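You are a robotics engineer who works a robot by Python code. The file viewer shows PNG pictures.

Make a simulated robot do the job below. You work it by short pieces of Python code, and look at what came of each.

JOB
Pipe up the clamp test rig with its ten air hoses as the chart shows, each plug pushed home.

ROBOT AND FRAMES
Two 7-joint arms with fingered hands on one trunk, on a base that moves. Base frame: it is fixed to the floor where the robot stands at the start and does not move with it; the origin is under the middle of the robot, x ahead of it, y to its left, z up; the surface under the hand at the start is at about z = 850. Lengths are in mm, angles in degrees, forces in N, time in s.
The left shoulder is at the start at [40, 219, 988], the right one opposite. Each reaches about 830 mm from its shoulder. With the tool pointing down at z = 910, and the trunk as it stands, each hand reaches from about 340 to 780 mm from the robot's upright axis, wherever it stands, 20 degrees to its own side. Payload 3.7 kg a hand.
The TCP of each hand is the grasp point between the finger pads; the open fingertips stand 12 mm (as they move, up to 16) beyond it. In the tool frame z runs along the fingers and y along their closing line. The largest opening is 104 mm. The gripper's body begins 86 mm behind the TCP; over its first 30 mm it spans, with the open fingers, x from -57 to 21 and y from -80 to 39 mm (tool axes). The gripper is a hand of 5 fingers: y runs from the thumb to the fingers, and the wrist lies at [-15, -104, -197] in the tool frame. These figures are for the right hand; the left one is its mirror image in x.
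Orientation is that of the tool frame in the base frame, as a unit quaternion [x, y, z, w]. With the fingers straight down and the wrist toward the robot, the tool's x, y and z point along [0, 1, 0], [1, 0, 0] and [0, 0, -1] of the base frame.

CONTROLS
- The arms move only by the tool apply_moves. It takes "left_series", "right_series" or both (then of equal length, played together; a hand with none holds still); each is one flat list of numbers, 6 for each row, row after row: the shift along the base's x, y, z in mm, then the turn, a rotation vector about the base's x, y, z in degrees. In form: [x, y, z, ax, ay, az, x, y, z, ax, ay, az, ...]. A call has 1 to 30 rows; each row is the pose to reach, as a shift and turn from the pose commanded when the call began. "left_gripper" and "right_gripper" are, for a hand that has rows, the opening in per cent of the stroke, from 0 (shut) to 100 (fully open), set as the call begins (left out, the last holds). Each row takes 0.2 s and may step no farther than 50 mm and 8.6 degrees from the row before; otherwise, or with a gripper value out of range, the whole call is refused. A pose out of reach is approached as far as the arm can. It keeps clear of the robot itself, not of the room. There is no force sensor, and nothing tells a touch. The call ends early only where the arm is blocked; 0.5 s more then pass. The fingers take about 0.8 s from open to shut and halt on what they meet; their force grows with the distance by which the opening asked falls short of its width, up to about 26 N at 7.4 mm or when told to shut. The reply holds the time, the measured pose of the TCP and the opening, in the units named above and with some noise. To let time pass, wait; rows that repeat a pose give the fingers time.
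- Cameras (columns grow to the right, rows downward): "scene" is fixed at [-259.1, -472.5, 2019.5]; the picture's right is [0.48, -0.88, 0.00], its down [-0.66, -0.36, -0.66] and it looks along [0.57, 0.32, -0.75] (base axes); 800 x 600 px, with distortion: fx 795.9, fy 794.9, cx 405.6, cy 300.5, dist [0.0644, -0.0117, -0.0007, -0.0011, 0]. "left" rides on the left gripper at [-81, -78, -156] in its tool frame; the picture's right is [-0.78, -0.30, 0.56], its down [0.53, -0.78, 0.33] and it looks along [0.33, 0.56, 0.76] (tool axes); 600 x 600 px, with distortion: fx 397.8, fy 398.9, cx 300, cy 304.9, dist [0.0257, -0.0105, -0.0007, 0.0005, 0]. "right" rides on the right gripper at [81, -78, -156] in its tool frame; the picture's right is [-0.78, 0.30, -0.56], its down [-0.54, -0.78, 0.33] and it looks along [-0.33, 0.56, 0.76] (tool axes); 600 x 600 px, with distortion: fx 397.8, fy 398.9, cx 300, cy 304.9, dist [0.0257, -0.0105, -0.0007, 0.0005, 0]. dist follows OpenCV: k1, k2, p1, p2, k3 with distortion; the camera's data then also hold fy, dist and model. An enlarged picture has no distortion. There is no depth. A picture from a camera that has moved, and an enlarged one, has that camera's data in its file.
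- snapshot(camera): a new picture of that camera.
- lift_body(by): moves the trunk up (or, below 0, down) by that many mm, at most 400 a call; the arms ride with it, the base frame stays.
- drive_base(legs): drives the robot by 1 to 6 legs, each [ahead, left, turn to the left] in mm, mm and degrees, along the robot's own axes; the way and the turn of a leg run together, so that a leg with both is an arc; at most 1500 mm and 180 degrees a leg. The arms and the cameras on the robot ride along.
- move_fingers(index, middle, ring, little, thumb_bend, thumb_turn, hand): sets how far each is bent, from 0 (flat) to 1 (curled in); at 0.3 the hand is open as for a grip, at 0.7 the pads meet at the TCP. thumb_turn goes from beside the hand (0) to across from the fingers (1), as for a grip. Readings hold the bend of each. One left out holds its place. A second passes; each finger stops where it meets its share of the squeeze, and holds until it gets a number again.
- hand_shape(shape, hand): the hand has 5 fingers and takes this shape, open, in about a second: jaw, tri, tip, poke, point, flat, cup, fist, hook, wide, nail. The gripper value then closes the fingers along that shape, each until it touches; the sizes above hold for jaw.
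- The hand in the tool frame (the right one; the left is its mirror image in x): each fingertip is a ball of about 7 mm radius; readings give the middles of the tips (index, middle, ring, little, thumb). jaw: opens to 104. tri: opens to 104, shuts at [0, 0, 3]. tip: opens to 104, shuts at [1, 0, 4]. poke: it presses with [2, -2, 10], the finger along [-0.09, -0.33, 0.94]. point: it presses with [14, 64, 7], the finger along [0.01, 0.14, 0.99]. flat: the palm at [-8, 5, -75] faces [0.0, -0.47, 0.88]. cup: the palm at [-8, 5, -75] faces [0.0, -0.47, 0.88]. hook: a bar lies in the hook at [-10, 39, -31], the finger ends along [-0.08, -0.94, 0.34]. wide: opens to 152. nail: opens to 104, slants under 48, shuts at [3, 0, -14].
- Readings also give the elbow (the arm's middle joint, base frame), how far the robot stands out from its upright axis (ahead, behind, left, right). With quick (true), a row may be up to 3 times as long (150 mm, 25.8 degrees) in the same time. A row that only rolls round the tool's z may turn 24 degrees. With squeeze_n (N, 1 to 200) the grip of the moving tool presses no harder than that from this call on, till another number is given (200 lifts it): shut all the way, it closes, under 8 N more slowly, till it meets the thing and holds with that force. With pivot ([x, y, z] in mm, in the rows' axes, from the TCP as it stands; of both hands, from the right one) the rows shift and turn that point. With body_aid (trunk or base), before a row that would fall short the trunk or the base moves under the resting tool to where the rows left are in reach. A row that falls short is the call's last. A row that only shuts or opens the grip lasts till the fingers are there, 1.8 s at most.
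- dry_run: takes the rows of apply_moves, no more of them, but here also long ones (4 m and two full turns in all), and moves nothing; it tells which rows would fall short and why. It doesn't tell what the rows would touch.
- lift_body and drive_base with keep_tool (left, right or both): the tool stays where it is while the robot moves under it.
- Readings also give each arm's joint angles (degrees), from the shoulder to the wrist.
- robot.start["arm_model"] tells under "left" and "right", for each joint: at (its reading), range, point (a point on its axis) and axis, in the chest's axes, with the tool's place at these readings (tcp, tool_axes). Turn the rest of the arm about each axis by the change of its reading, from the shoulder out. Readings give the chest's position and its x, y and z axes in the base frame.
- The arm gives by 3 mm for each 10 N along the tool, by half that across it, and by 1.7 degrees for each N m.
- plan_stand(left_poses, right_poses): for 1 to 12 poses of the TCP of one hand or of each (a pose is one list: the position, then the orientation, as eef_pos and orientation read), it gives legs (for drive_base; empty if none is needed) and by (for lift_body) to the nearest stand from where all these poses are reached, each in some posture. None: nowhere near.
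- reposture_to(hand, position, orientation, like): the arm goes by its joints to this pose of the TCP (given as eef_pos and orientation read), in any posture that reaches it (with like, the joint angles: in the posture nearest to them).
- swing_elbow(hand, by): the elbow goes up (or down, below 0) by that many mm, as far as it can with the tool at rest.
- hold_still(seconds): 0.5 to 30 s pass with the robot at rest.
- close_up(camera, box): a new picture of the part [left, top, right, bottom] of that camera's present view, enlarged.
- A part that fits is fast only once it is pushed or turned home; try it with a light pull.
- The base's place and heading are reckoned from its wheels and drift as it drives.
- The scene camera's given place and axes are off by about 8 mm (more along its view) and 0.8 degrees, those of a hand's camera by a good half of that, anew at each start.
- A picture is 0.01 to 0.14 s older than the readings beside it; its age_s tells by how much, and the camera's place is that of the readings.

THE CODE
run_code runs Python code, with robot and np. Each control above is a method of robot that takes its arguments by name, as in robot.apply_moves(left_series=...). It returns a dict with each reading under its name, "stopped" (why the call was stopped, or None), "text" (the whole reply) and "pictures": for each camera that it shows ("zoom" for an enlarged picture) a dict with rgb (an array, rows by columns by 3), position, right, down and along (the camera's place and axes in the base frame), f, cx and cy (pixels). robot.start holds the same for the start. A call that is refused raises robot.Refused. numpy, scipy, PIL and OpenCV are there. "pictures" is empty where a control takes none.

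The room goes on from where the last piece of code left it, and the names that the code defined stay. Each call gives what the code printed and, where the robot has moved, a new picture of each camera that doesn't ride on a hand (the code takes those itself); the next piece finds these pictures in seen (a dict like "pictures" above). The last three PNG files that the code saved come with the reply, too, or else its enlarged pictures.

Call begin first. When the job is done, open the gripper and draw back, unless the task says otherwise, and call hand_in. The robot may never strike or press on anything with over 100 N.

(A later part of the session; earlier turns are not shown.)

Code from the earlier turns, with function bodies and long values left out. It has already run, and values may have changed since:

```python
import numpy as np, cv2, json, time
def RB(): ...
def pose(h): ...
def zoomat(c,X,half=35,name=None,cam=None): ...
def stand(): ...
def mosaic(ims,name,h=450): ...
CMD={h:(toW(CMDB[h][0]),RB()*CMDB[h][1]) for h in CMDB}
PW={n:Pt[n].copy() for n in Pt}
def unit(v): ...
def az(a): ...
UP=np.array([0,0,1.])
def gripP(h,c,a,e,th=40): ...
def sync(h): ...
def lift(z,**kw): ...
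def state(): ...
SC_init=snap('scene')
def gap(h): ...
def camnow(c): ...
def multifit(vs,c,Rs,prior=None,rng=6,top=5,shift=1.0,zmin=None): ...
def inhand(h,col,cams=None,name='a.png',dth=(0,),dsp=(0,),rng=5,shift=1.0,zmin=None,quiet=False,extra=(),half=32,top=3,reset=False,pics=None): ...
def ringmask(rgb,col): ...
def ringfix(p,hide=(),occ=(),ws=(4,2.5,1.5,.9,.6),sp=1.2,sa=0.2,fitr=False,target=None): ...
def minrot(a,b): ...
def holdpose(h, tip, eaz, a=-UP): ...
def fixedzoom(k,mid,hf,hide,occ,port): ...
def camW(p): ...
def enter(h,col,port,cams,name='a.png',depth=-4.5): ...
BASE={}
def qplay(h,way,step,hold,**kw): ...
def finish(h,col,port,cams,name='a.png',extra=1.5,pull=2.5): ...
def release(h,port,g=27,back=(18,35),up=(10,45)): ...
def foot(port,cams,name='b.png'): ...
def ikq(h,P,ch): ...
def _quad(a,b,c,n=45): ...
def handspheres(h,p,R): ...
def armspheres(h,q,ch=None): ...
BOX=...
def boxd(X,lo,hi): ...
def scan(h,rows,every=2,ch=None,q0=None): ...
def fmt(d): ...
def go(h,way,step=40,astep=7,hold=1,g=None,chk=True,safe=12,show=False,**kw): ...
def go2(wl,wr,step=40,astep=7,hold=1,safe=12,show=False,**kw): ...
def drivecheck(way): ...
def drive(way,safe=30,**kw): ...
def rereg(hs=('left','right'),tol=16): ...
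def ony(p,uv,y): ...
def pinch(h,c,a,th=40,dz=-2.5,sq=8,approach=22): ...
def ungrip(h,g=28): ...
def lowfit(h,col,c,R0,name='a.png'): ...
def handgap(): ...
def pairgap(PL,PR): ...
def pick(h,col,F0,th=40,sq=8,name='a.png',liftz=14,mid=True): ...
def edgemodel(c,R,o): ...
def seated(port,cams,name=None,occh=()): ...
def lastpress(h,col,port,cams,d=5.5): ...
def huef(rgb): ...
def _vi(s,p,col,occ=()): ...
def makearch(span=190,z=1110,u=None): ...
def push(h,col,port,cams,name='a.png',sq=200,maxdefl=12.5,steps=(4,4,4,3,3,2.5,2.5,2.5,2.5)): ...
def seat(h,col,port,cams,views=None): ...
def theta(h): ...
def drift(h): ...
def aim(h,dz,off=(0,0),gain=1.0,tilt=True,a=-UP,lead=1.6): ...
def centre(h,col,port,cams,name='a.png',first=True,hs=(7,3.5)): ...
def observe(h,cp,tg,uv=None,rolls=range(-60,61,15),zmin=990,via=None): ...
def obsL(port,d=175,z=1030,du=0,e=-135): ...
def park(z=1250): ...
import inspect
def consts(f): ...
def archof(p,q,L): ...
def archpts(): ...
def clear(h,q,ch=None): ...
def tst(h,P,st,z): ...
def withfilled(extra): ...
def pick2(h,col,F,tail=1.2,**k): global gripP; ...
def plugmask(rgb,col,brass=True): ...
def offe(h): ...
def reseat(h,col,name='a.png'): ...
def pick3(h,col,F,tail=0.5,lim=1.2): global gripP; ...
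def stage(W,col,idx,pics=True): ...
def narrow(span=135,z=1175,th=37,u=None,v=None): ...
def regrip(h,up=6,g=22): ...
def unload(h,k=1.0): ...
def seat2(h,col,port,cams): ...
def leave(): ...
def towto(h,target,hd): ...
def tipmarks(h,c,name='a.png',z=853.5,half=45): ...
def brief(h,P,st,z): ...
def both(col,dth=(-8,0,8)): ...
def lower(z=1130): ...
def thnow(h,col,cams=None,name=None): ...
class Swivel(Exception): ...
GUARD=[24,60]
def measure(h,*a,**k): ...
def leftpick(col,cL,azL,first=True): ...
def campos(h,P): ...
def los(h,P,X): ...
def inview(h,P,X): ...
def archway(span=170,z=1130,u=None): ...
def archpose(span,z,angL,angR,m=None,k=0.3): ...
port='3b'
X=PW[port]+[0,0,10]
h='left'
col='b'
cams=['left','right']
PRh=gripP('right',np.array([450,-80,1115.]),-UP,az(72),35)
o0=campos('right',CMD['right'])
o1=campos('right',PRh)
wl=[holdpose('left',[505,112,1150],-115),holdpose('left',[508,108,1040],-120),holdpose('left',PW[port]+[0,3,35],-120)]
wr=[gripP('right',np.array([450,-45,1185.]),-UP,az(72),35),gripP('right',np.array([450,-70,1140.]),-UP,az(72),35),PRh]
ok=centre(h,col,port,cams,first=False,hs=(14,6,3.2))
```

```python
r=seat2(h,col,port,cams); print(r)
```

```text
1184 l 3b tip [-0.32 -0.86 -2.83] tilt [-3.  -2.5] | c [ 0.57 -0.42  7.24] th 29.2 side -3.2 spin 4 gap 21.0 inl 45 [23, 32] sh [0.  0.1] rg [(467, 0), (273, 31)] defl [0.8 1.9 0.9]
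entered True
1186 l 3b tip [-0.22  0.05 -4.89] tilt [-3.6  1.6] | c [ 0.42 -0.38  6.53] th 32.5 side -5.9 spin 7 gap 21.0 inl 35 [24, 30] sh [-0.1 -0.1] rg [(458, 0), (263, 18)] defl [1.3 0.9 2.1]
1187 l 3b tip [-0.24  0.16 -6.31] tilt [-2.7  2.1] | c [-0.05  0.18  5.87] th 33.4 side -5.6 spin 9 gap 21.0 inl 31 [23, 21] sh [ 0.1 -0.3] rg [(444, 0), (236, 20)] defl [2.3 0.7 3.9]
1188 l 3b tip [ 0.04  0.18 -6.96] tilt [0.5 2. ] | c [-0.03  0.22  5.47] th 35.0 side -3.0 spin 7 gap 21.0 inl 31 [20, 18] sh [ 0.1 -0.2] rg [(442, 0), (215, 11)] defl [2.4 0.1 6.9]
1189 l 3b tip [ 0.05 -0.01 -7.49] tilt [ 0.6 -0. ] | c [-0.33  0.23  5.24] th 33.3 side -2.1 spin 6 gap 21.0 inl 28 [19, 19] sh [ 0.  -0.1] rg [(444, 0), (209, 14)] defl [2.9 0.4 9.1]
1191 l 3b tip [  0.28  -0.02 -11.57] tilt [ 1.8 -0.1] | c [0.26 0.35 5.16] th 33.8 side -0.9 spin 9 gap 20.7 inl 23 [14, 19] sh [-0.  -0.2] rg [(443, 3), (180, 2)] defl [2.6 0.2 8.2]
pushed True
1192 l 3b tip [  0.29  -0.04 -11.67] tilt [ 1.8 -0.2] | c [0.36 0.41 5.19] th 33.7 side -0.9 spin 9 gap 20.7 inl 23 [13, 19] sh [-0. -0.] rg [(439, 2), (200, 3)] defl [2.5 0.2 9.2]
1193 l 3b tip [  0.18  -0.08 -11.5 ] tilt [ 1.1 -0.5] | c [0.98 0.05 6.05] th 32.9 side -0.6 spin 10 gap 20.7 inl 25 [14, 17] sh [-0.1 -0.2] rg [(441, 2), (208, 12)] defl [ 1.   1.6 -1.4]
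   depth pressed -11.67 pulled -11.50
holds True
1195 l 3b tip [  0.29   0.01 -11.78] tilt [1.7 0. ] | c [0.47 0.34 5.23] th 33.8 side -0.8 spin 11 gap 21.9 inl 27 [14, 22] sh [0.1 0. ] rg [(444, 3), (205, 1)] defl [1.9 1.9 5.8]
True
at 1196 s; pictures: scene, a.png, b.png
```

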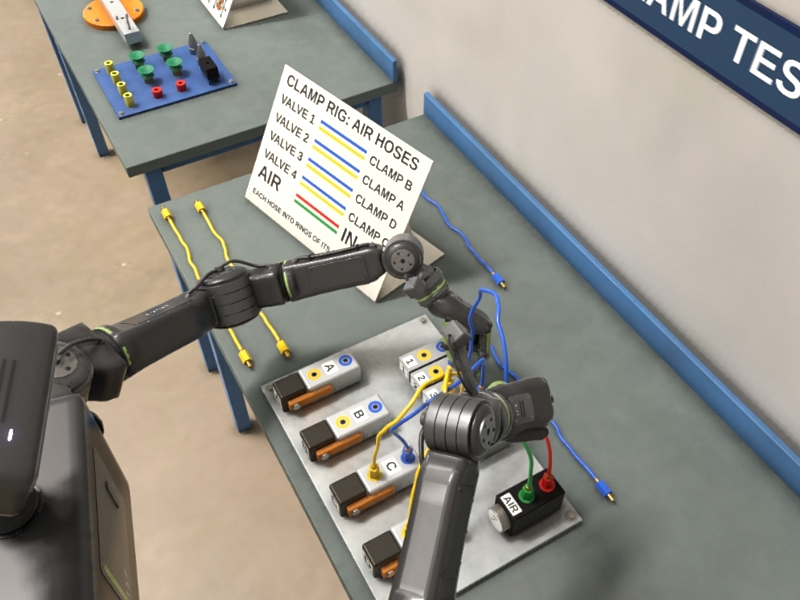

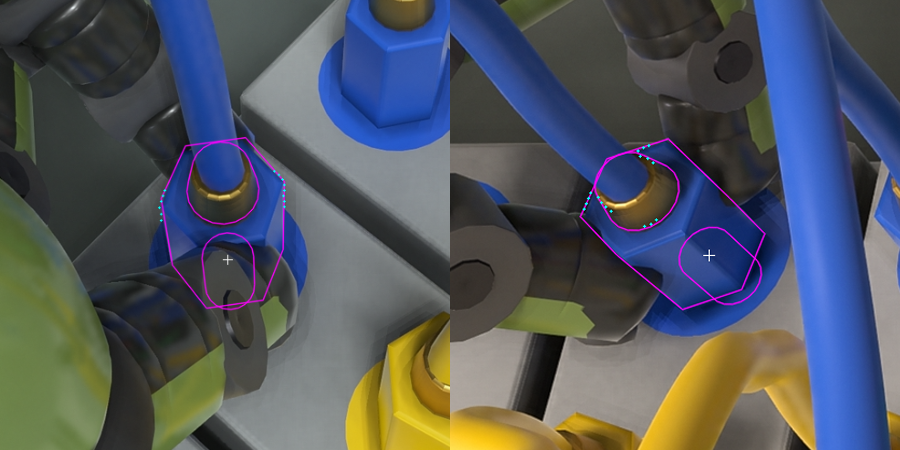

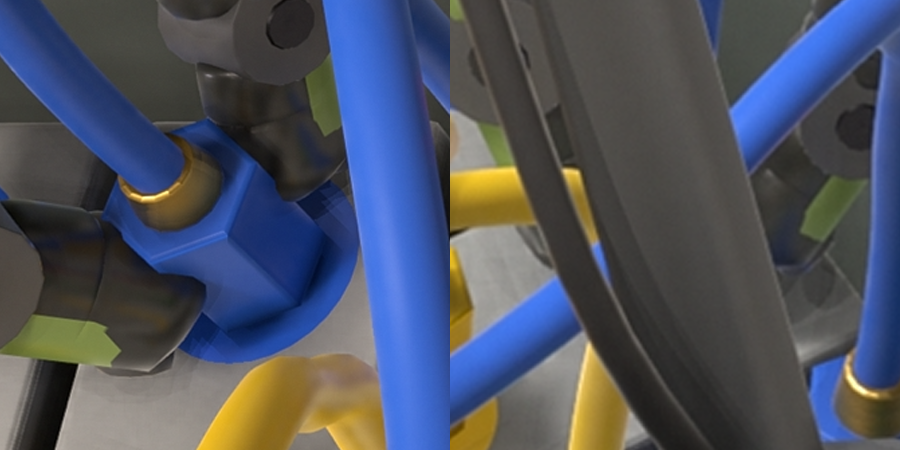

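```python
release(h,port,g=24,back=(18,40),up=(10,50))
_=seated(port,['left','right','scene'],'b.png',occh=['left','right'])
inhand('right','b',['right'],dth=(-16,-8,0,8,16),dsp=(-10,0,10),name='a.png')
print(CMD['left'][0],CMD['right'][0])
```

```text
3b gap under body 0.04 mm tilt [ 0. -0.] score 0.77 ['left', 'right']
1200 right c [0.91 0.49 3.44] th 59.5 side -6.1 spin -11 off e 0.6 al -0.2 gap 25.0 | tilt [-13.13 -20.6 ] inl 42 [46] sh []
[525.7  133.55 981.99] [ 449.34  -66.02 1118.03]
at 1200 s; pictures: scene, b.png, a.png
```

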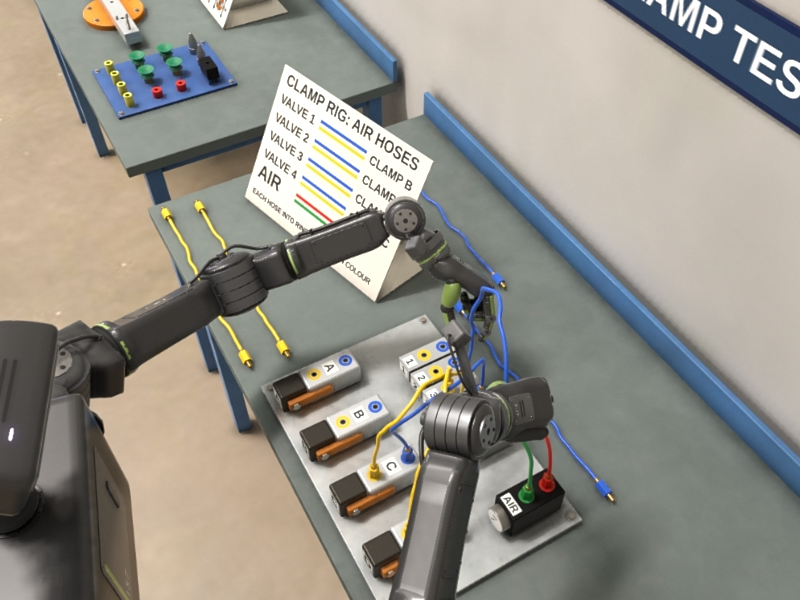

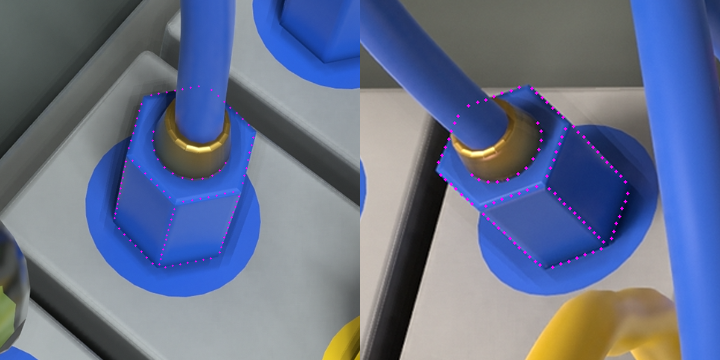

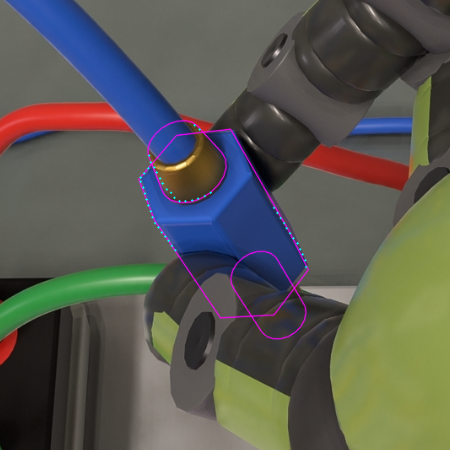

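```python
PLs=gripP('left',[330,270,1130],-UP,az(-115),40)
PRs=gripP('right',np.array([405,-80,1080.]),-UP,az(70),-8)
print(round(pairgap(PLs,PRs)),brief('right',PRs,stand(),1130),brief('right',PRs,(-150,-100,15),1130))
go('left',[gripP('left',[500,190,1070],-UP,az(-118),36),PLs],step=35,show=True)
go('right',[PRs],step=16,astep=6,show=True)
inhand('right','b',['right'],dth=(-16,-8,0,8),dsp=(-10,0,10),name='a.png')
r=drive([(-150,-100,15)],safe=-60,keep_tool='right')
inhand('right','b',['right'],dth=(-16,-8,0,8),dsp=(-10,0,10),name='b.png')
state()
```

```text
207 r e0 m27 a53 c438 r162 p139 t274 w443 r e0 m20 a53 c438 r162 p139 t274 w443
left chart 120 rig 82 top 162 wall 307 plugs 65 arch 68
right chart 438 rig 162 top 236 wall 416 plugs 140 arch 53
1206 right c [ 1.38 -0.71  4.1 ] th 55.1 side -3.2 spin -10 off e 1.8 al 0.3 gap 24.9 | tilt [-20.33 -46.79] inl 35 [46] sh []
drive chart 224 rig 166 top 210 wall 386 plugs 135 arch -3
stand [-154.4   -96.58   15.48]
1213 right c [0.17 1.55 4.64] th 51.4 side -5.2 spin -8 off e 1.4 al 1.1 gap 25.6 | tilt [-21.11 -44.77] inl 36 [43] sh []
stand [-154.4   -96.58   15.48] chest z 1129.3000000000004
left [ 184.61  338.26 1131.  ] cmd [ 183.91  338.19 1131.04] q [ 67.   76.6 -34.1  93.3 117.5 -80.7  20.8] open 25.0 elbow [-171.1   441.63 1112.3 ]
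right [ 404.59  -71.94 1086.2 ] cmd [ 404.21  -71.91 1084.85] q [ 102.7   19.4  -79.5   84.4 -118.1  115.9  -94.9] open 11.2 elbow [ 253.07 -306.04 1202.  ]
at 1213 s; pictures: scene, a.png, b.png
```

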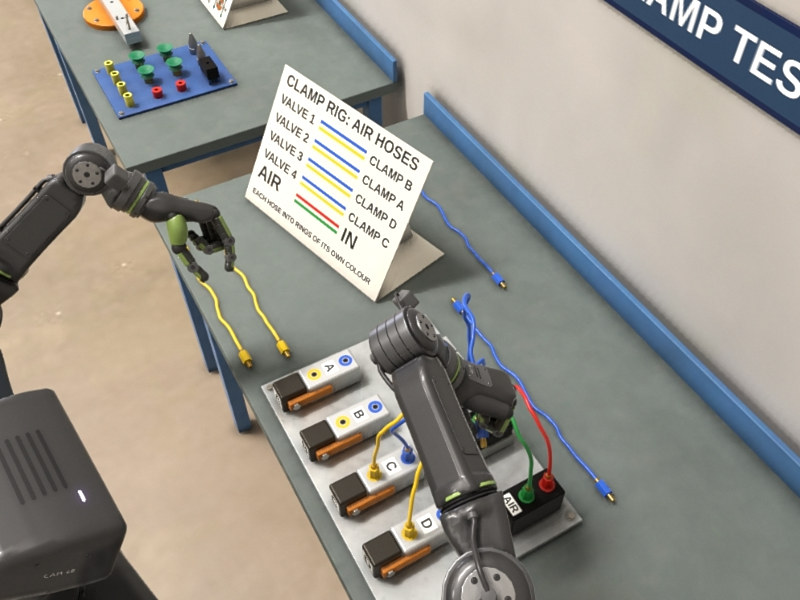

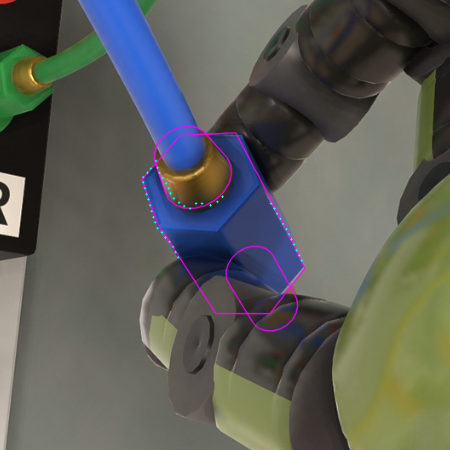

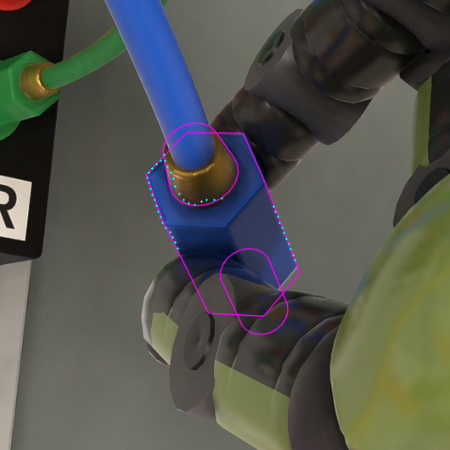

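```python
port='Db'; h='right'; cams=['right','left']; X=PW[port]+[0,0,10]
Pm=gripP('right',np.array([390,-85,1050.]),-UP,az(105),35); Pn=holdpose('right',[368,-92,985],130); Pf=holdpose('right',PW[port]+[0,-2,32],135)
for P in (Pm,Pn,Pf,holdpose('right',PW[port]+[0,0,-12],127)): print(tst('right',P,stand(),1130))
PLo=obsL('Db',d=205,z=1050,du=-50,e=-112)
PLm=gripP('left',[270,250,1090],-UP,az(-105),40)
print([round(pairgap(PLm,P)) for P in (CMD['right'],Pm)],[round(pairgap(PLo,P)) for P in (Pm,Pn,Pf)],brief('left',PLo,stand(),1130),inview('left',PLo,X))
go2([PLm,PLo,PLo],[Pm,Pn,Pf],step=25,astep=6,hold=2,show=True)
GUARD[:]=[24,66]
rereg()
M=measure(h,col,port,cams,dth=(-8,-4,0,4,8),dsp=(-10,0,10),top=3,rng=8)
zoomat('left',X,70,'c.png')
```

```text
[  89   57  -74  109 -100   57 -112] e0 m35 el[ 198 -491 1132] chart 492 rig 133 top 218 wall 281 plugs 113 arch 46
[  49   47  -31   95  -77   65 -160] e0 m12 el[ 179 -466  996] chart 489 rig 82 top 80 wall 306 plugs 61 arch 22
[  49   52  -44   95  -67   57 -172] e0 m0 el[ 172 -483 1006] chart 477 rig 38 top 93 wall 289 plugs 32 arch 26
[  34   48  -32  100  -81   54 -165] e0 m7 el[ 140 -480  958] chart 468 rig 6 top 52 wall 292 plugs 29 arch 36
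[206, 334] [198, 198, 202] l e0 m43 a75 c291 r142 p139 t214 w533 [416.64 292.36]
left chart 266 rig 142 top 201 wall 533 plugs 139 arch 75
right chart 454 rig 38 top 93 wall 268 plugs 32 arch 20
too few rings [{}, {'1y': array([294.02, 179.43])}]
1218 r Db tip [ 3.08 -4.96 33.91] tilt [3.1 1.8] | c [0.89 1.75 5.25] th 52.5 side -1.8 spin -2 gap 26.9 inl 90 [46, 75] sh [-0.3 -0.3] rg [(284, 0), (330, 82)] defl [ 2.2 -4.6  1.6]
at 1218 s; pictures: scene, a.png, c.png
```

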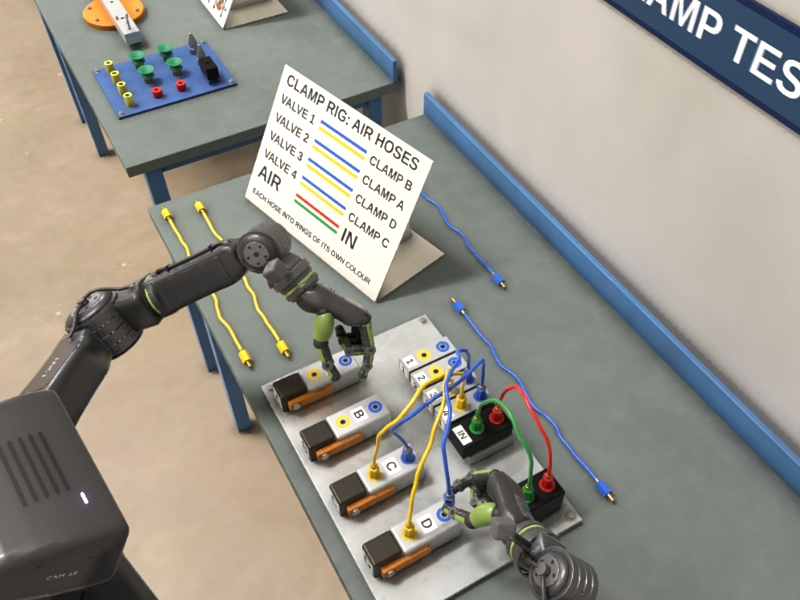

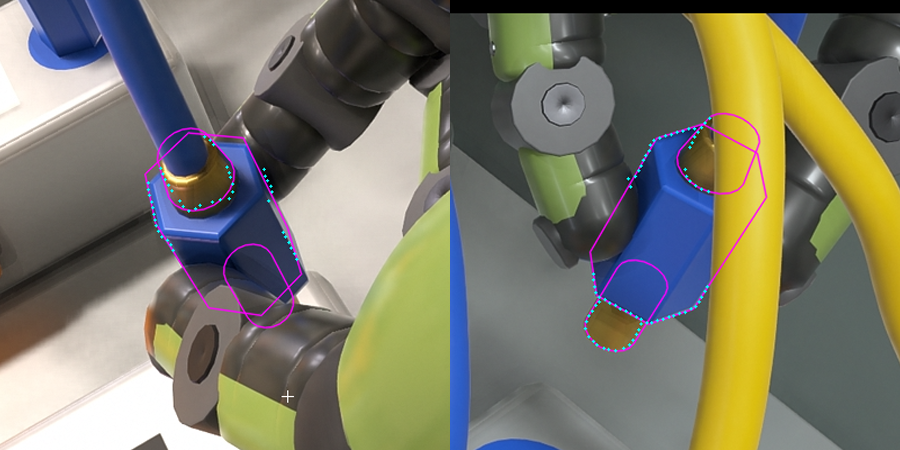

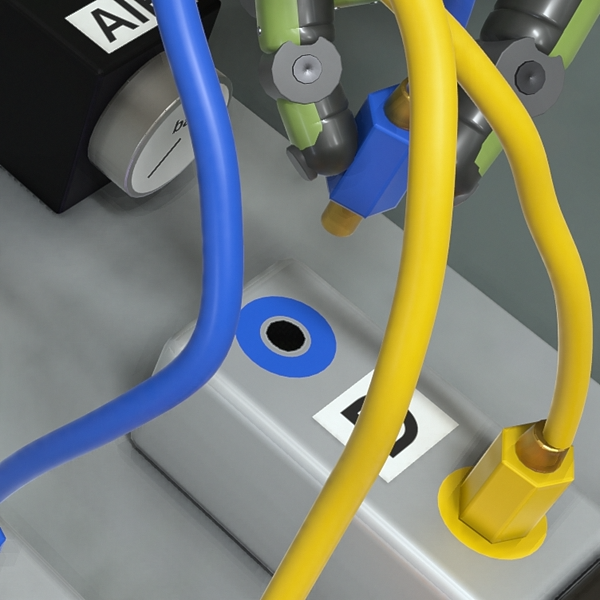

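```python
BOX.insert(0,([408,-150,855],[432,-103,908]))
for e in (118,123,128):
    P=holdpose('right',PW[port]+[0,0,-12],e); Xs,r=handspheres('right',*P); d=(boxd(Xs,np.array(BOX[0][0],float),np.array(BOX[0][1],float))-r).min()
    print(e,tst('right',P,stand(),1130),'gauge',round(d))
go('right',[holdpose('right',PW[port]+[0,0,20],125)],step=10,astep=5,hold=2)
M=measure(h,col,port,cams,dth=(-4,0,4))
```

```text
118 [  44   59  -51  106  -82   37 -150] e0 m22 el[ 144 -515 1012] chart 471 rig 4 top 63 wall 257 plugs 30 arch 38 gauge 4
123 [  38   53  -40  102  -80   48 -158] e0 m14 el[ 144 -496  982] chart 469 rig -0 top 63 wall 276 plugs 32 arch 39 gauge 0
128 [  36   47  -33   97  -80   57 -164] e0 m8 el[ 148 -474  961] chart 468 rig -4 top 51 wall 298 plugs 27 arch 35 gauge -4
1219 r Db tip [-1.13 -4.31 21.54] tilt [-0.2  0.4] | c [1.07 1.44 4.83] th 52.3 side -1.8 spin -5 gap 26.9 inl 91 [41, 75] sh [-0.5 -0.2] rg [(407, 0), (334, 78)] defl [-0.9 -4.1  1.1]
at 1219 s; pictures: scene, a.png
```

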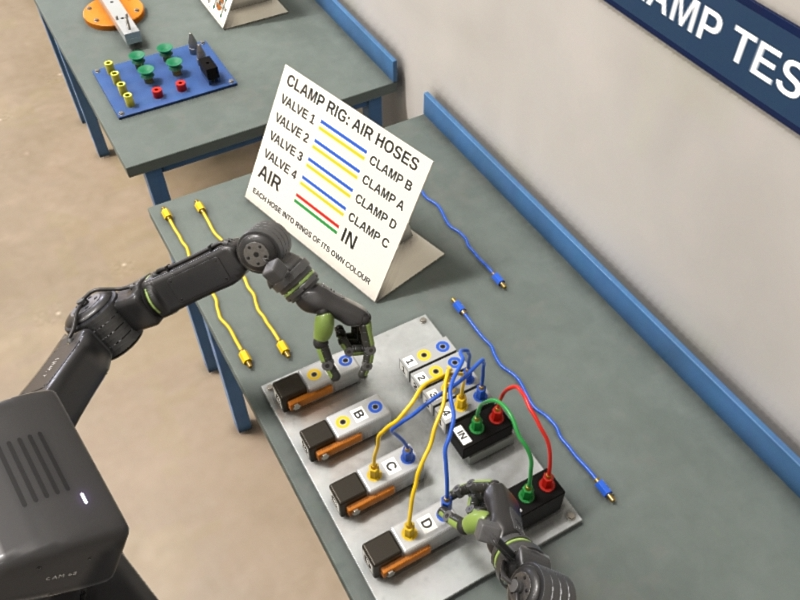

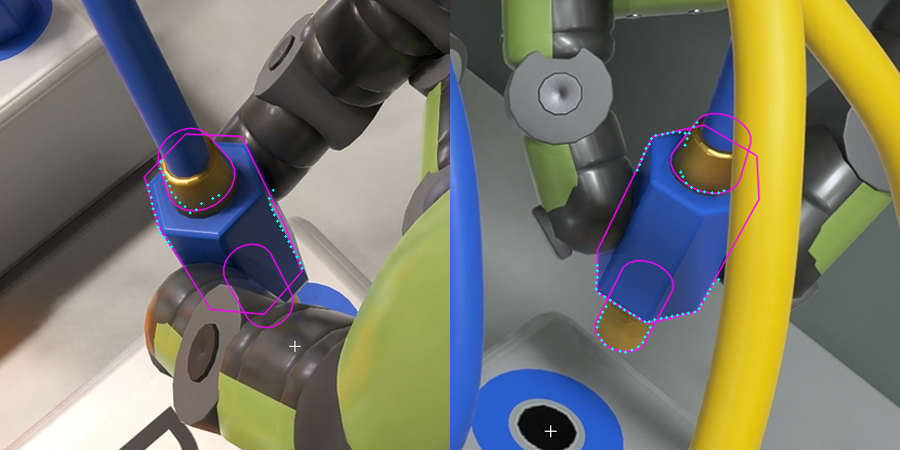

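```python
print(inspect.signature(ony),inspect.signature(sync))
sc0=SC_init
for uv in ((497,517),(497,503),(497,531),(508,512)): 
    try: print(ony(sc0,uv,-126.4))
    except Exception as ex: print(ex)
sync('right')
P=gripP('right',PW[port]+[12,-8,70],-UP,az(122),12); print(tst('right',P,stand(),1130),pairgap(CMD['left'],P))
go('right',[P],step=14,astep=6,hold=3,show=True)
for i in range(4):
    inhand('right','b',['right'],dth=(-8,0,8),dsp=(-10,0,10),name='a.png')
    if theta('right')<41 or gap('right')<22: break
    qplay('right',[(None,None)],3,8)
```

```text
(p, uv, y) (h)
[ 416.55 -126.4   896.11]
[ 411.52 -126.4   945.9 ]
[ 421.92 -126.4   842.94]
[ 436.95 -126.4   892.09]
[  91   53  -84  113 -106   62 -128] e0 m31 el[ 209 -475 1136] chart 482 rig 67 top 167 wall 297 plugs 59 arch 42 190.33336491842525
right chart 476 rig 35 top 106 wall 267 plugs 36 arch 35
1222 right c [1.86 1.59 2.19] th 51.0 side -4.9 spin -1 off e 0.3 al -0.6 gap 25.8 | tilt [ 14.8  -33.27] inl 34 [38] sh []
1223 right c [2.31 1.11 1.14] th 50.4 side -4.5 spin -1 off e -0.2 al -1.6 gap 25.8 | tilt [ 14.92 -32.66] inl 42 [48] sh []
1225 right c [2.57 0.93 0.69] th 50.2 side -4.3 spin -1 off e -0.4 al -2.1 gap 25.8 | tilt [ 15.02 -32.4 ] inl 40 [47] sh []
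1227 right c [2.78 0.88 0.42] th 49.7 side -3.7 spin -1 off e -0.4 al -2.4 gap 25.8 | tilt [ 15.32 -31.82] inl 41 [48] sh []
at 1229 s; pictures: scene, a.png
```

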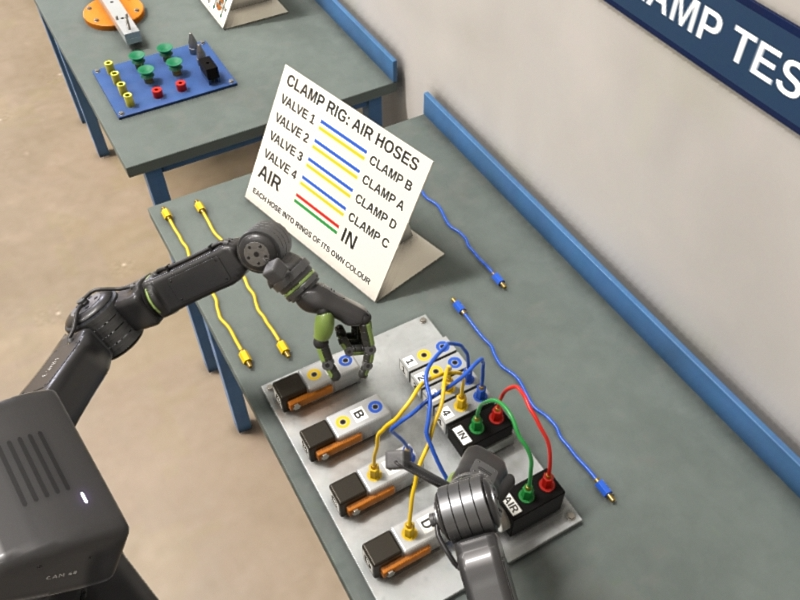

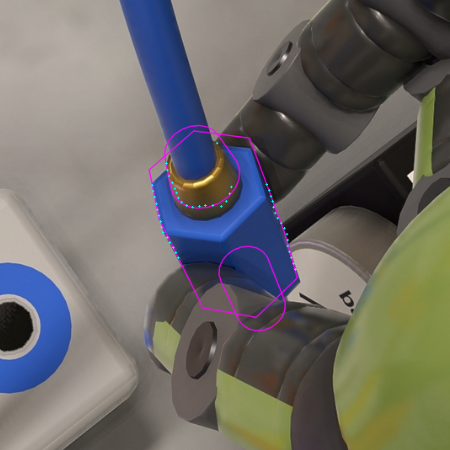

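```python
BOX[0]=([415,-147,855],[432,-106,914])
for e in (116,120):
    P=holdpose('right',PW[port]+[0,0,-12],e); Xs,r=handspheres('right',*P); d=(boxd(Xs,np.array(BOX[0][0],float),np.array(BOX[0][1],float))-r).min()
    print(e,tst('right',P,stand(),1130),'gauge',round(d))
go('right',[holdpose('right',PW[port]+[0,0,20],119)],step=14,astep=6,hold=2)
M=measure(h,col,port,cams,dth=(-4,0,4),rng=8)
ok=centre(h,col,port,cams,first=False,hs=(7,3.2)); print(ok)
```

```text
116 [  53   62  -64  109  -88   29 -143] e0 m29 el[ 150 -522 1039] chart 468 rig 2 top 64 wall 250 plugs 29 arch 38 gauge 2
120 [  45   58  -52  106  -83   37 -153] e0 m19 el[ 148 -512 1012] chart 467 rig 0 top 64 wall 260 plugs 30 arch 39 gauge 0
1231 r Db tip [ 1.42 -2.11 17.42] tilt [ 2.5 -2.1] | c [1.43 1.19 4.01] th 52.5 side -2.3 spin -3 gap 25.4 inl 93 [42, 73] sh [ 0.2 -0.7] rg [(366, 0), (332, 75)] defl [ 0.7 -3.1  0.7]
1232 r Db tip [-1.05 -0.62  6.8 ] tilt [0.3 0.9] | c [0.71 1.07 4.7 ] th 51.9 side -1.8 spin -5 gap 25.4 inl 76 [36, 70] sh [-0.2 -0.2] rg [(378, 0), (296, 52)] defl [-0.3 -4.2  1.4]
1233 r Db tip [0.86 0.22 2.61] tilt [-0.4  0.6] | c [0.68 1.08 5.11] th 50.9 side -1.9 spin -6 gap 25.4 inl 64 [44, 52] sh [-0.2 -0.2] rg [(363, 0), (277, 35)] defl [ 0.9 -4.5  1.1]
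True
at 1233 s; pictures: scene, a.png
```

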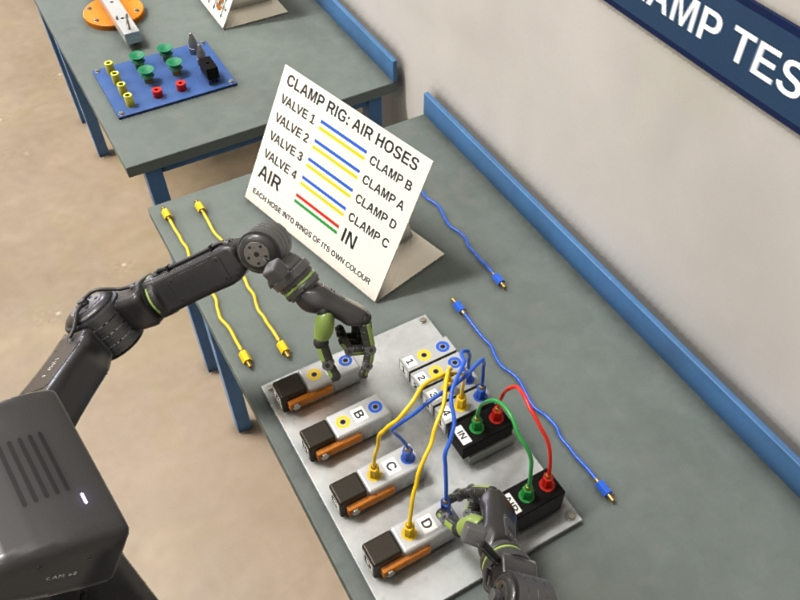

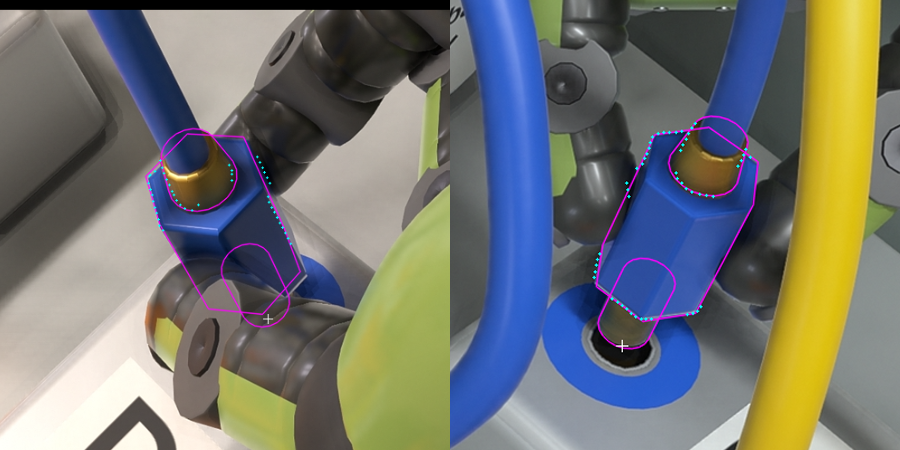

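```python
G=np.array([405,-115,915.])
mosaic([zoomat('left',G,50)['rgb'],zoomat('scene',G,60)['rgb']],'c.png',550)
P=(CMD['right'][0]-[0,0,15],CMD['right'][1]); Xs,r=handspheres('right',pose('right')[0]-[0,0,15],pose('right')[1])
rad=np.hypot(Xs[:,1]+126.4,Xs[:,2]-893)-19; ax=np.maximum(415-Xs[:,0],0); d=np.hypot(np.maximum(rad,0),ax)-r; i=np.argsort(d)[:3]; print(np.round(d[i],1),Xs[i])
```

```text
[ 4.2  7.8 16.9] [[ 412.34 -141.55  926.8 ]
 [ 396.22 -132.14  911.33]
 [ 388.09 -113.65  915.92]]
at 1233 s; pictures: c.png
```

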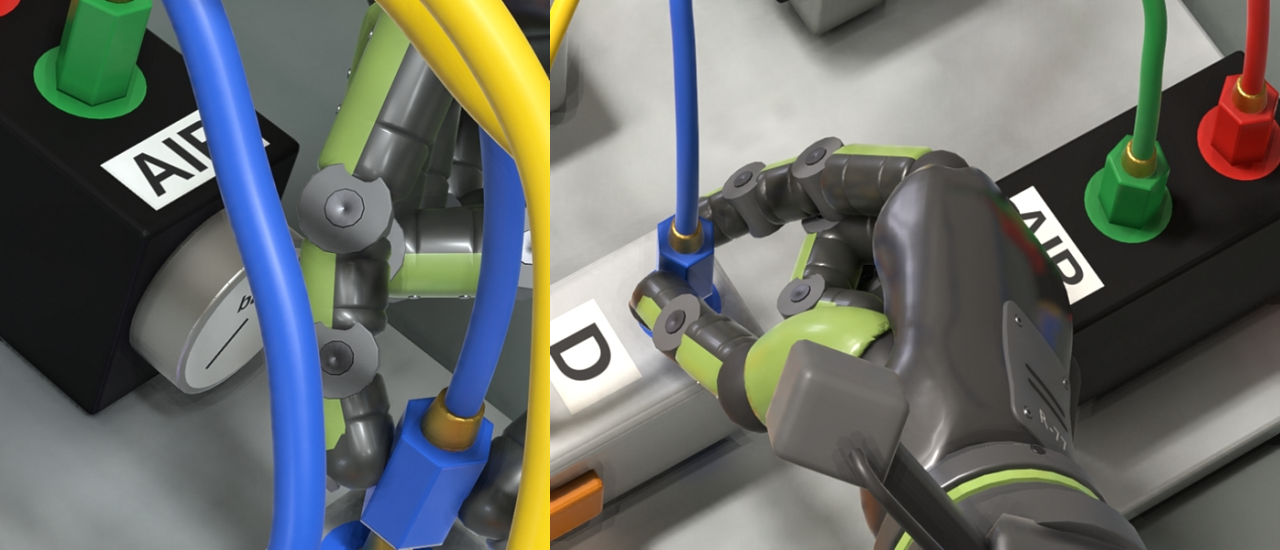

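```python
M=measure(h,col,port,cams,dth=(-3,0,3))
if np.linalg.norm(M['err'][:2])>1.0: centre(h,col,port,cams,first=False,hs=(3.0,))
r=seat2(h,col,port,cams); print(r)
```

```text
1233 r Db tip [0.86 0.11 2.54] tilt [-0.5  0.5] | c [0.58 1.   5.05] th 51.0 side -2.0 spin -5 gap 25.4 inl 64 [45, 51] sh [-0.3 -0.2] rg [(381, 0), (272, 31)] defl [ 0.9 -4.4  1.1]
1235 r Db tip [-0.43  0.36 -2.96] tilt [-2.7  2.6] | c [0.83 1.84 4.48] th 48.1 side -3.1 spin -6 gap 24.1 inl 64 [38, 51] sh [-0.3 -0.5] rg [(347, 0), (242, 19)] defl [ 0.3 -4.6  2. ]
entered True
1237 r Db tip [-0.02  0.22 -5.93] tilt [-0.1  2.7] | c [1.02 1.86 4.12] th 49.3 side -0.8 spin -9 gap 23.8 inl 60 [41, 39] sh [-0.  -0.4] rg [(364, 0), (258, 16)] defl [-0.2 -4.7  2.7]
1238 r Db tip [ 0.1  -0.03 -6.76] tilt [ 1.3 -0.7] | c [1.59 2.02 3.85] th 53.0 side -1.4 spin -4 gap 23.9 inl 51 [40, 41] sh [ 0.1 -0.3] rg [(351, 9), (241, 13)] defl [ 0.  -4.6  5.3]
1239 r Db tip [-0.28 -0.06 -8.21] tilt [-2.4 -0.7] | c [2.57 1.98 3.83] th 51.4 side -4.8 spin -5 gap 23.3 inl 66 [42, 48] sh [-0.1 -0.2] rg [(343, 0), (243, 14)] defl [ 1.9 -5.   7. ]
1240 r Db tip [ -0.17  -0.29 -10.91] tilt [-1.  -1.9] | c [2.4  2.07 3.73] th 53.0 side -4.2 spin -6 gap 23.3 inl 52 [40, 28] sh [-0.2 -0.2] rg [(348, 0), (242, 6)] defl [ 2.4 -4.5  7.4]
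1241 r Db tip [ -0.11  -0.06 -12.12] tilt [-0.6 -0.4] | c [2.37 2.26 3.51] th 51.9 side -3.3 spin -4 gap 23.3 inl 52 [36, 31] sh [-0.1 -0.2] rg [(373, 0), (227, 3)] defl [ 2.8 -4.6  9. ]
pushed True
1242 r Db tip [ -0.03  -0.08 -12.14] tilt [-0.4 -0.5] | c [2.64 2.16 3.13] th 52.2 side -3.2 spin -3 gap 23.3 inl 53 [37, 31] sh [-0.  -0.2] rg [(355, 1), (227, 4)] defl [ 2.8 -4.4  9.6]
1243 r Db tip [  0.64  -0.26 -10.23] tilt [ 4.6 -1.8] | c [2.57 1.5  3.7 ] th 55.5 side 1.4 spin -11 gap 23.6 inl 40 [30, 25] sh [-0.1  0. ] rg [(385, 2), (241, 3)] defl [ 0.2 -4.1  0.7]
   depth pressed -12.14 pulled -10.23
holds False
False
at 1244 s; pictures: scene, a.png, b.png
```

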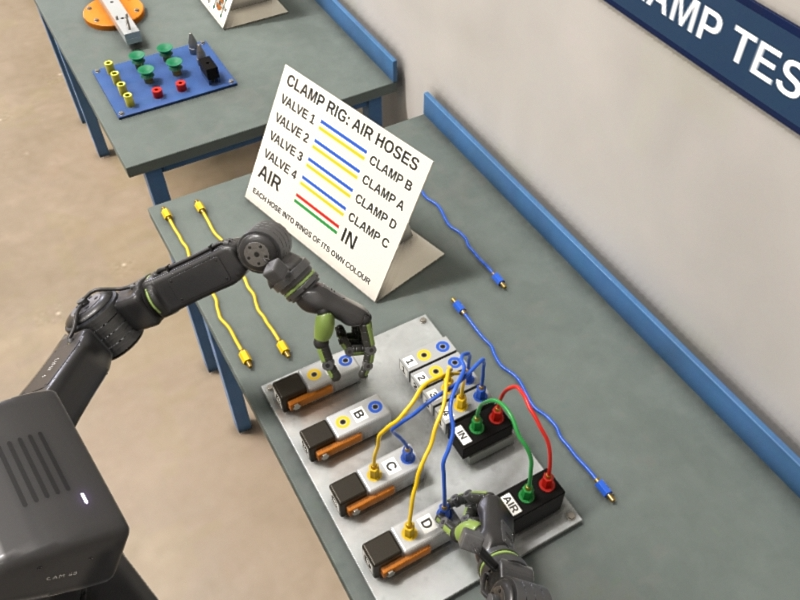

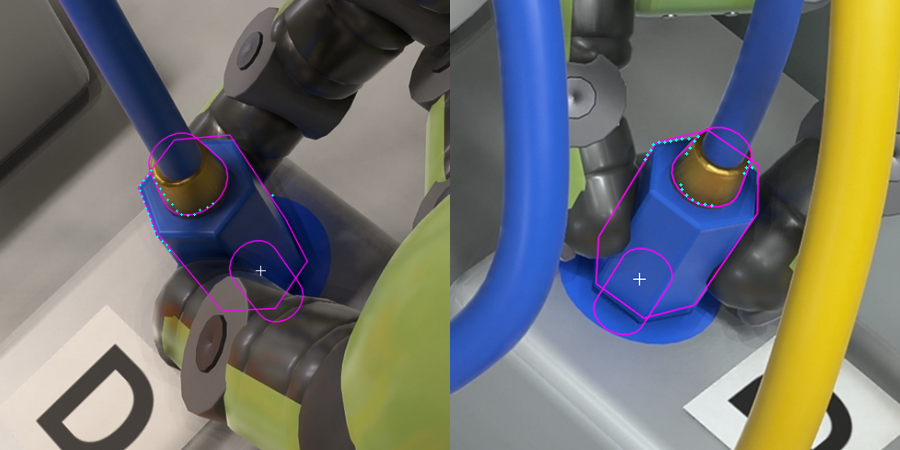

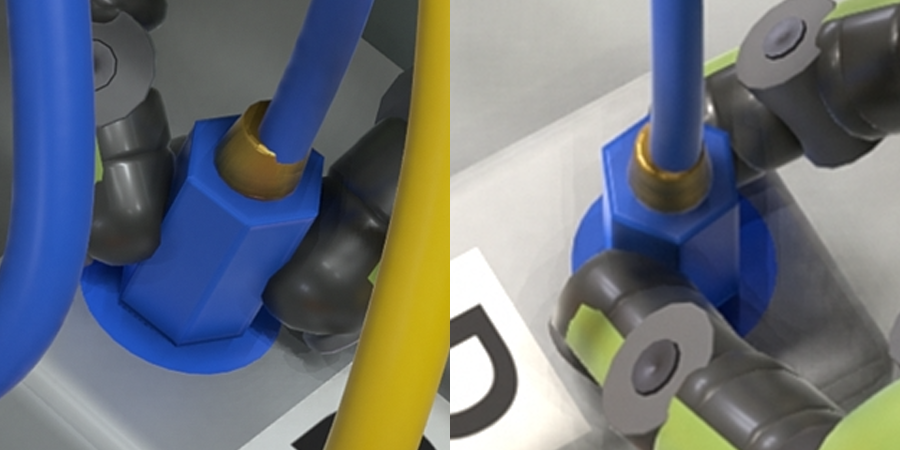

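```python
lastpress(h,col,port,cams,d=7.5)
M=measure(h,col,port,cams,dth=(-4,0,4),dsp=(-10,0,10),top=3,inhole=True)
print(BASE)
d=pose(h)[0]-CMD[h][0]; up=d[2]-BASE[h][2] if isinstance(BASE,dict) else d[2]-BASE[2]
qplay(h,[(CMD[h][0]+[0.8*(d[0]-0.3),0,up+2.5],None)],3,3)
M=measure(h,col,port,cams,dth=(-4,0,4),dsp=(-10,0,10),top=3,inhole=True)
foot(port,['left','scene'])
```

```text
1246 r Db tip [ -0.05  -0.1  -12.01] tilt [-0.3 -0.7] | c [1.84 1.49 2.96] th 52.5 side -2.8 spin -4 gap 23.1 inl 47 [38, 29] sh [-0.  -0.2] rg [(389, 1), (228, 5)] defl [ 1.9 -3.3  8.6]
1247 r Db tip [ -0.12   0.01 -12.06] tilt [-0.7  0. ] | c [1.32 1.59 3.59] th 51.6 side -2.4 spin -6 gap 23.1 inl 49 [39, 28] sh [-0.1 -0.3] rg [(381, 0), (258, 6)] defl [ 0.6 -3.3  3.4]
{'right': array([ 0.92, -4.43,  1.11]), 'left': array([0.54, 1.75, 0.01])}
1248 r Db tip [ -0.14   0.01 -12.08] tilt [-0.8 -0. ] | c [0.52 1.39 3.9 ] th 51.3 side -2.3 spin -4 gap 23.5 inl 49 [41, 33] sh [-0.1 -0.3] rg [(357, 0), (247, 4)] defl [-0.3 -3.   0.4]
at 1248 s; pictures: scene, a.png, b.png
```

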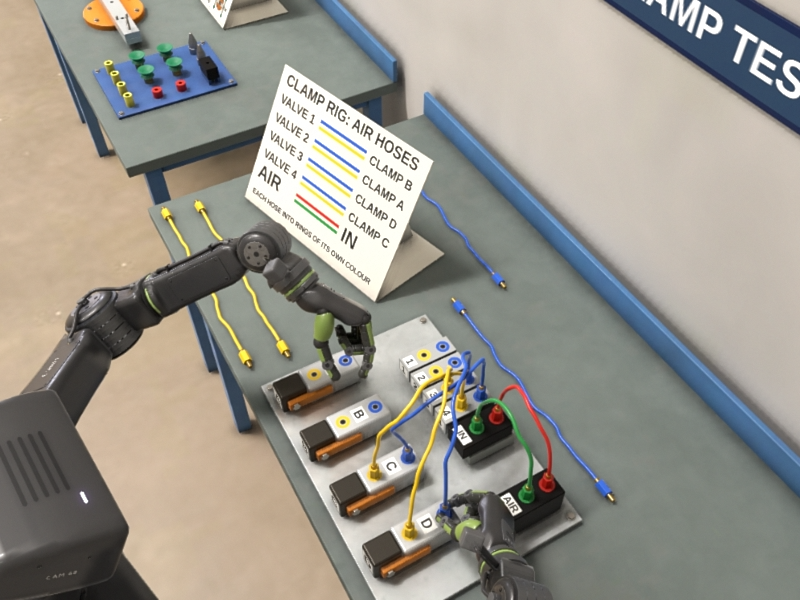

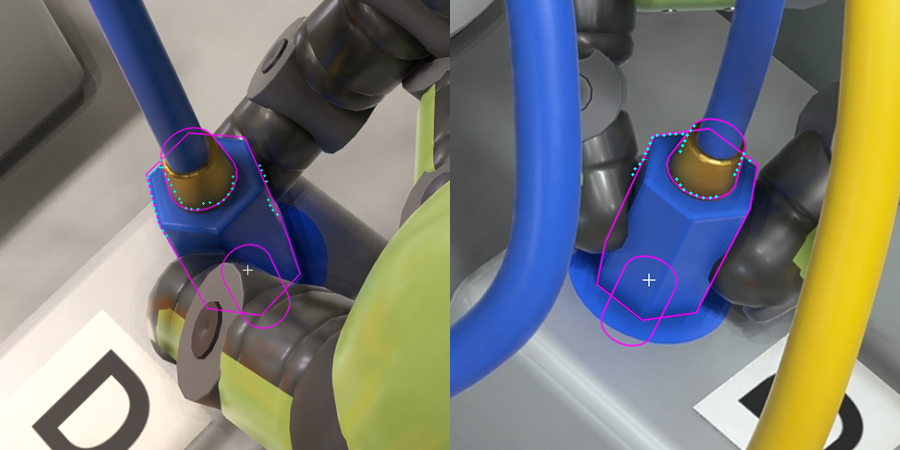

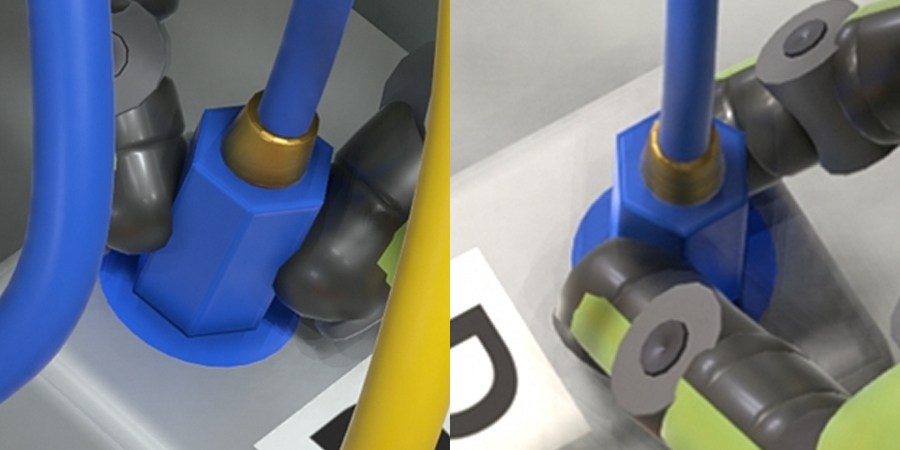

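```python
qplay(h,[(CMD[h][0]+[0,0,3.0],None)],3,3)
M=measure(h,col,port,cams,dth=(-4,0,4),dsp=(-10,0,10),top=3,inhole=True)
foot(port,['left','scene'])
```

```text
1249 r Db tip [ -0.16   0.17 -11.97] tilt [-0.9  0.9] | c [-0.22  1.39  4.23] th 50.4 side -1.9 spin -2 gap 23.7 inl 53 [43, 36] sh [ 0.  -0.3] rg [(360, 0), (231, 2)] defl [-0.3 -3.1 -1.7]
at 1249 s; pictures: scene, a.png, b.png
```

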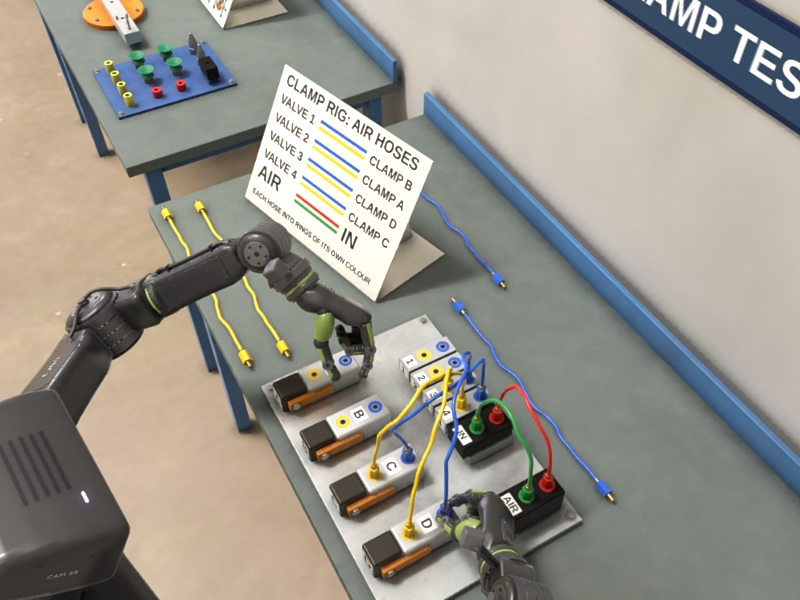

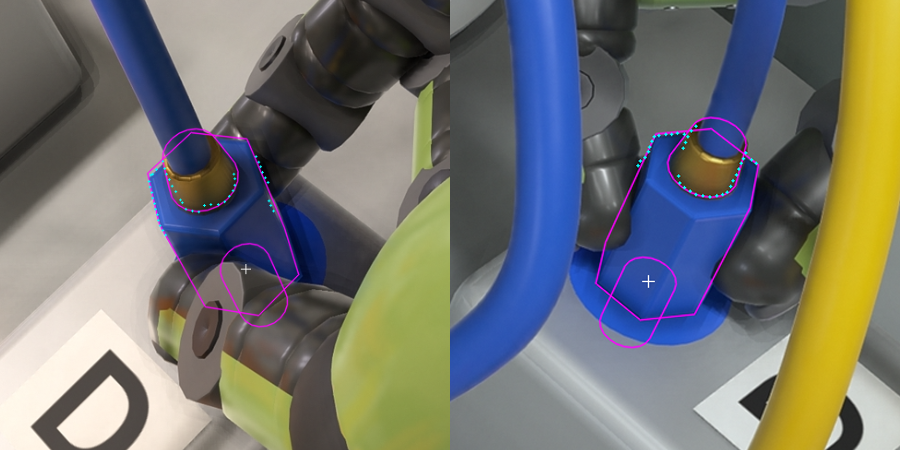

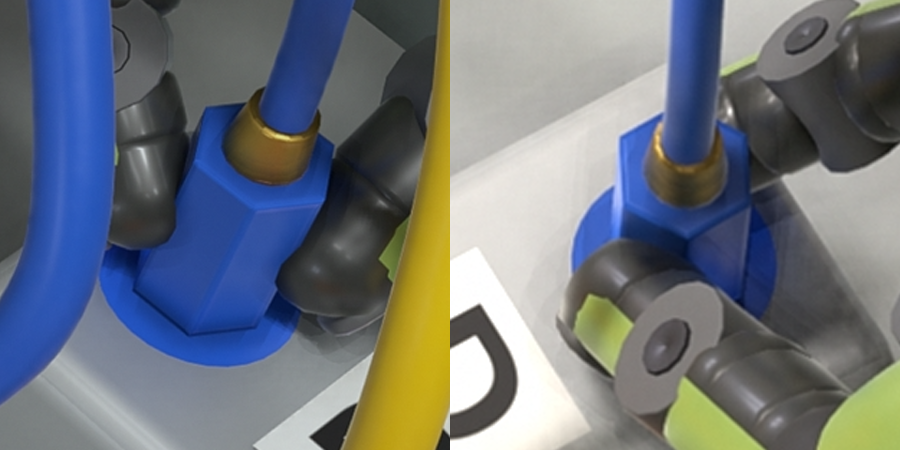

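```python
lastpress(h,col,port,cams,d=8)
unload(h,k=0) if False else None
release(h,port,g=24,back=(8,30),up=(18,60))
_=seated(port,['left','right','scene'],'a.png',occh=['left','right'])
r=CMD['right'][0]
go('right',[(r+[-10,-45,35],None),gripP('right',np.array([r[0]-25,r[1]-75,1090.]),-UP,az(100),35)],step=25,show=True)
lift(1225); park(1280)
GUARD[:]=[24,60]
```

```text
1250 r Db tip [  0.09  -0.15 -12.17] tilt [ 0.4 -0.9] | c [1.17 1.58 3.42] th 52.8 side -2.1 spin -2 gap 23.3 inl 55 [37, 35] sh [-0.2 -0.2] rg [(376, 0), (243, 3)] defl [ 1.5 -3.4  4.5]
Db gap under body 0.08 mm tilt [-0.1  0.3] score 0.74 ['left', 'scene']
right chart 518 rig 66 top 136 wall 209 plugs 59 arch 34
left chart 330 rig 247 top 287 wall 534 plugs 236 arch 108
right chart 652 rig 282 top 318 wall 183 plugs 270 arch 208
at 1261 s; pictures: scene, a.png
```

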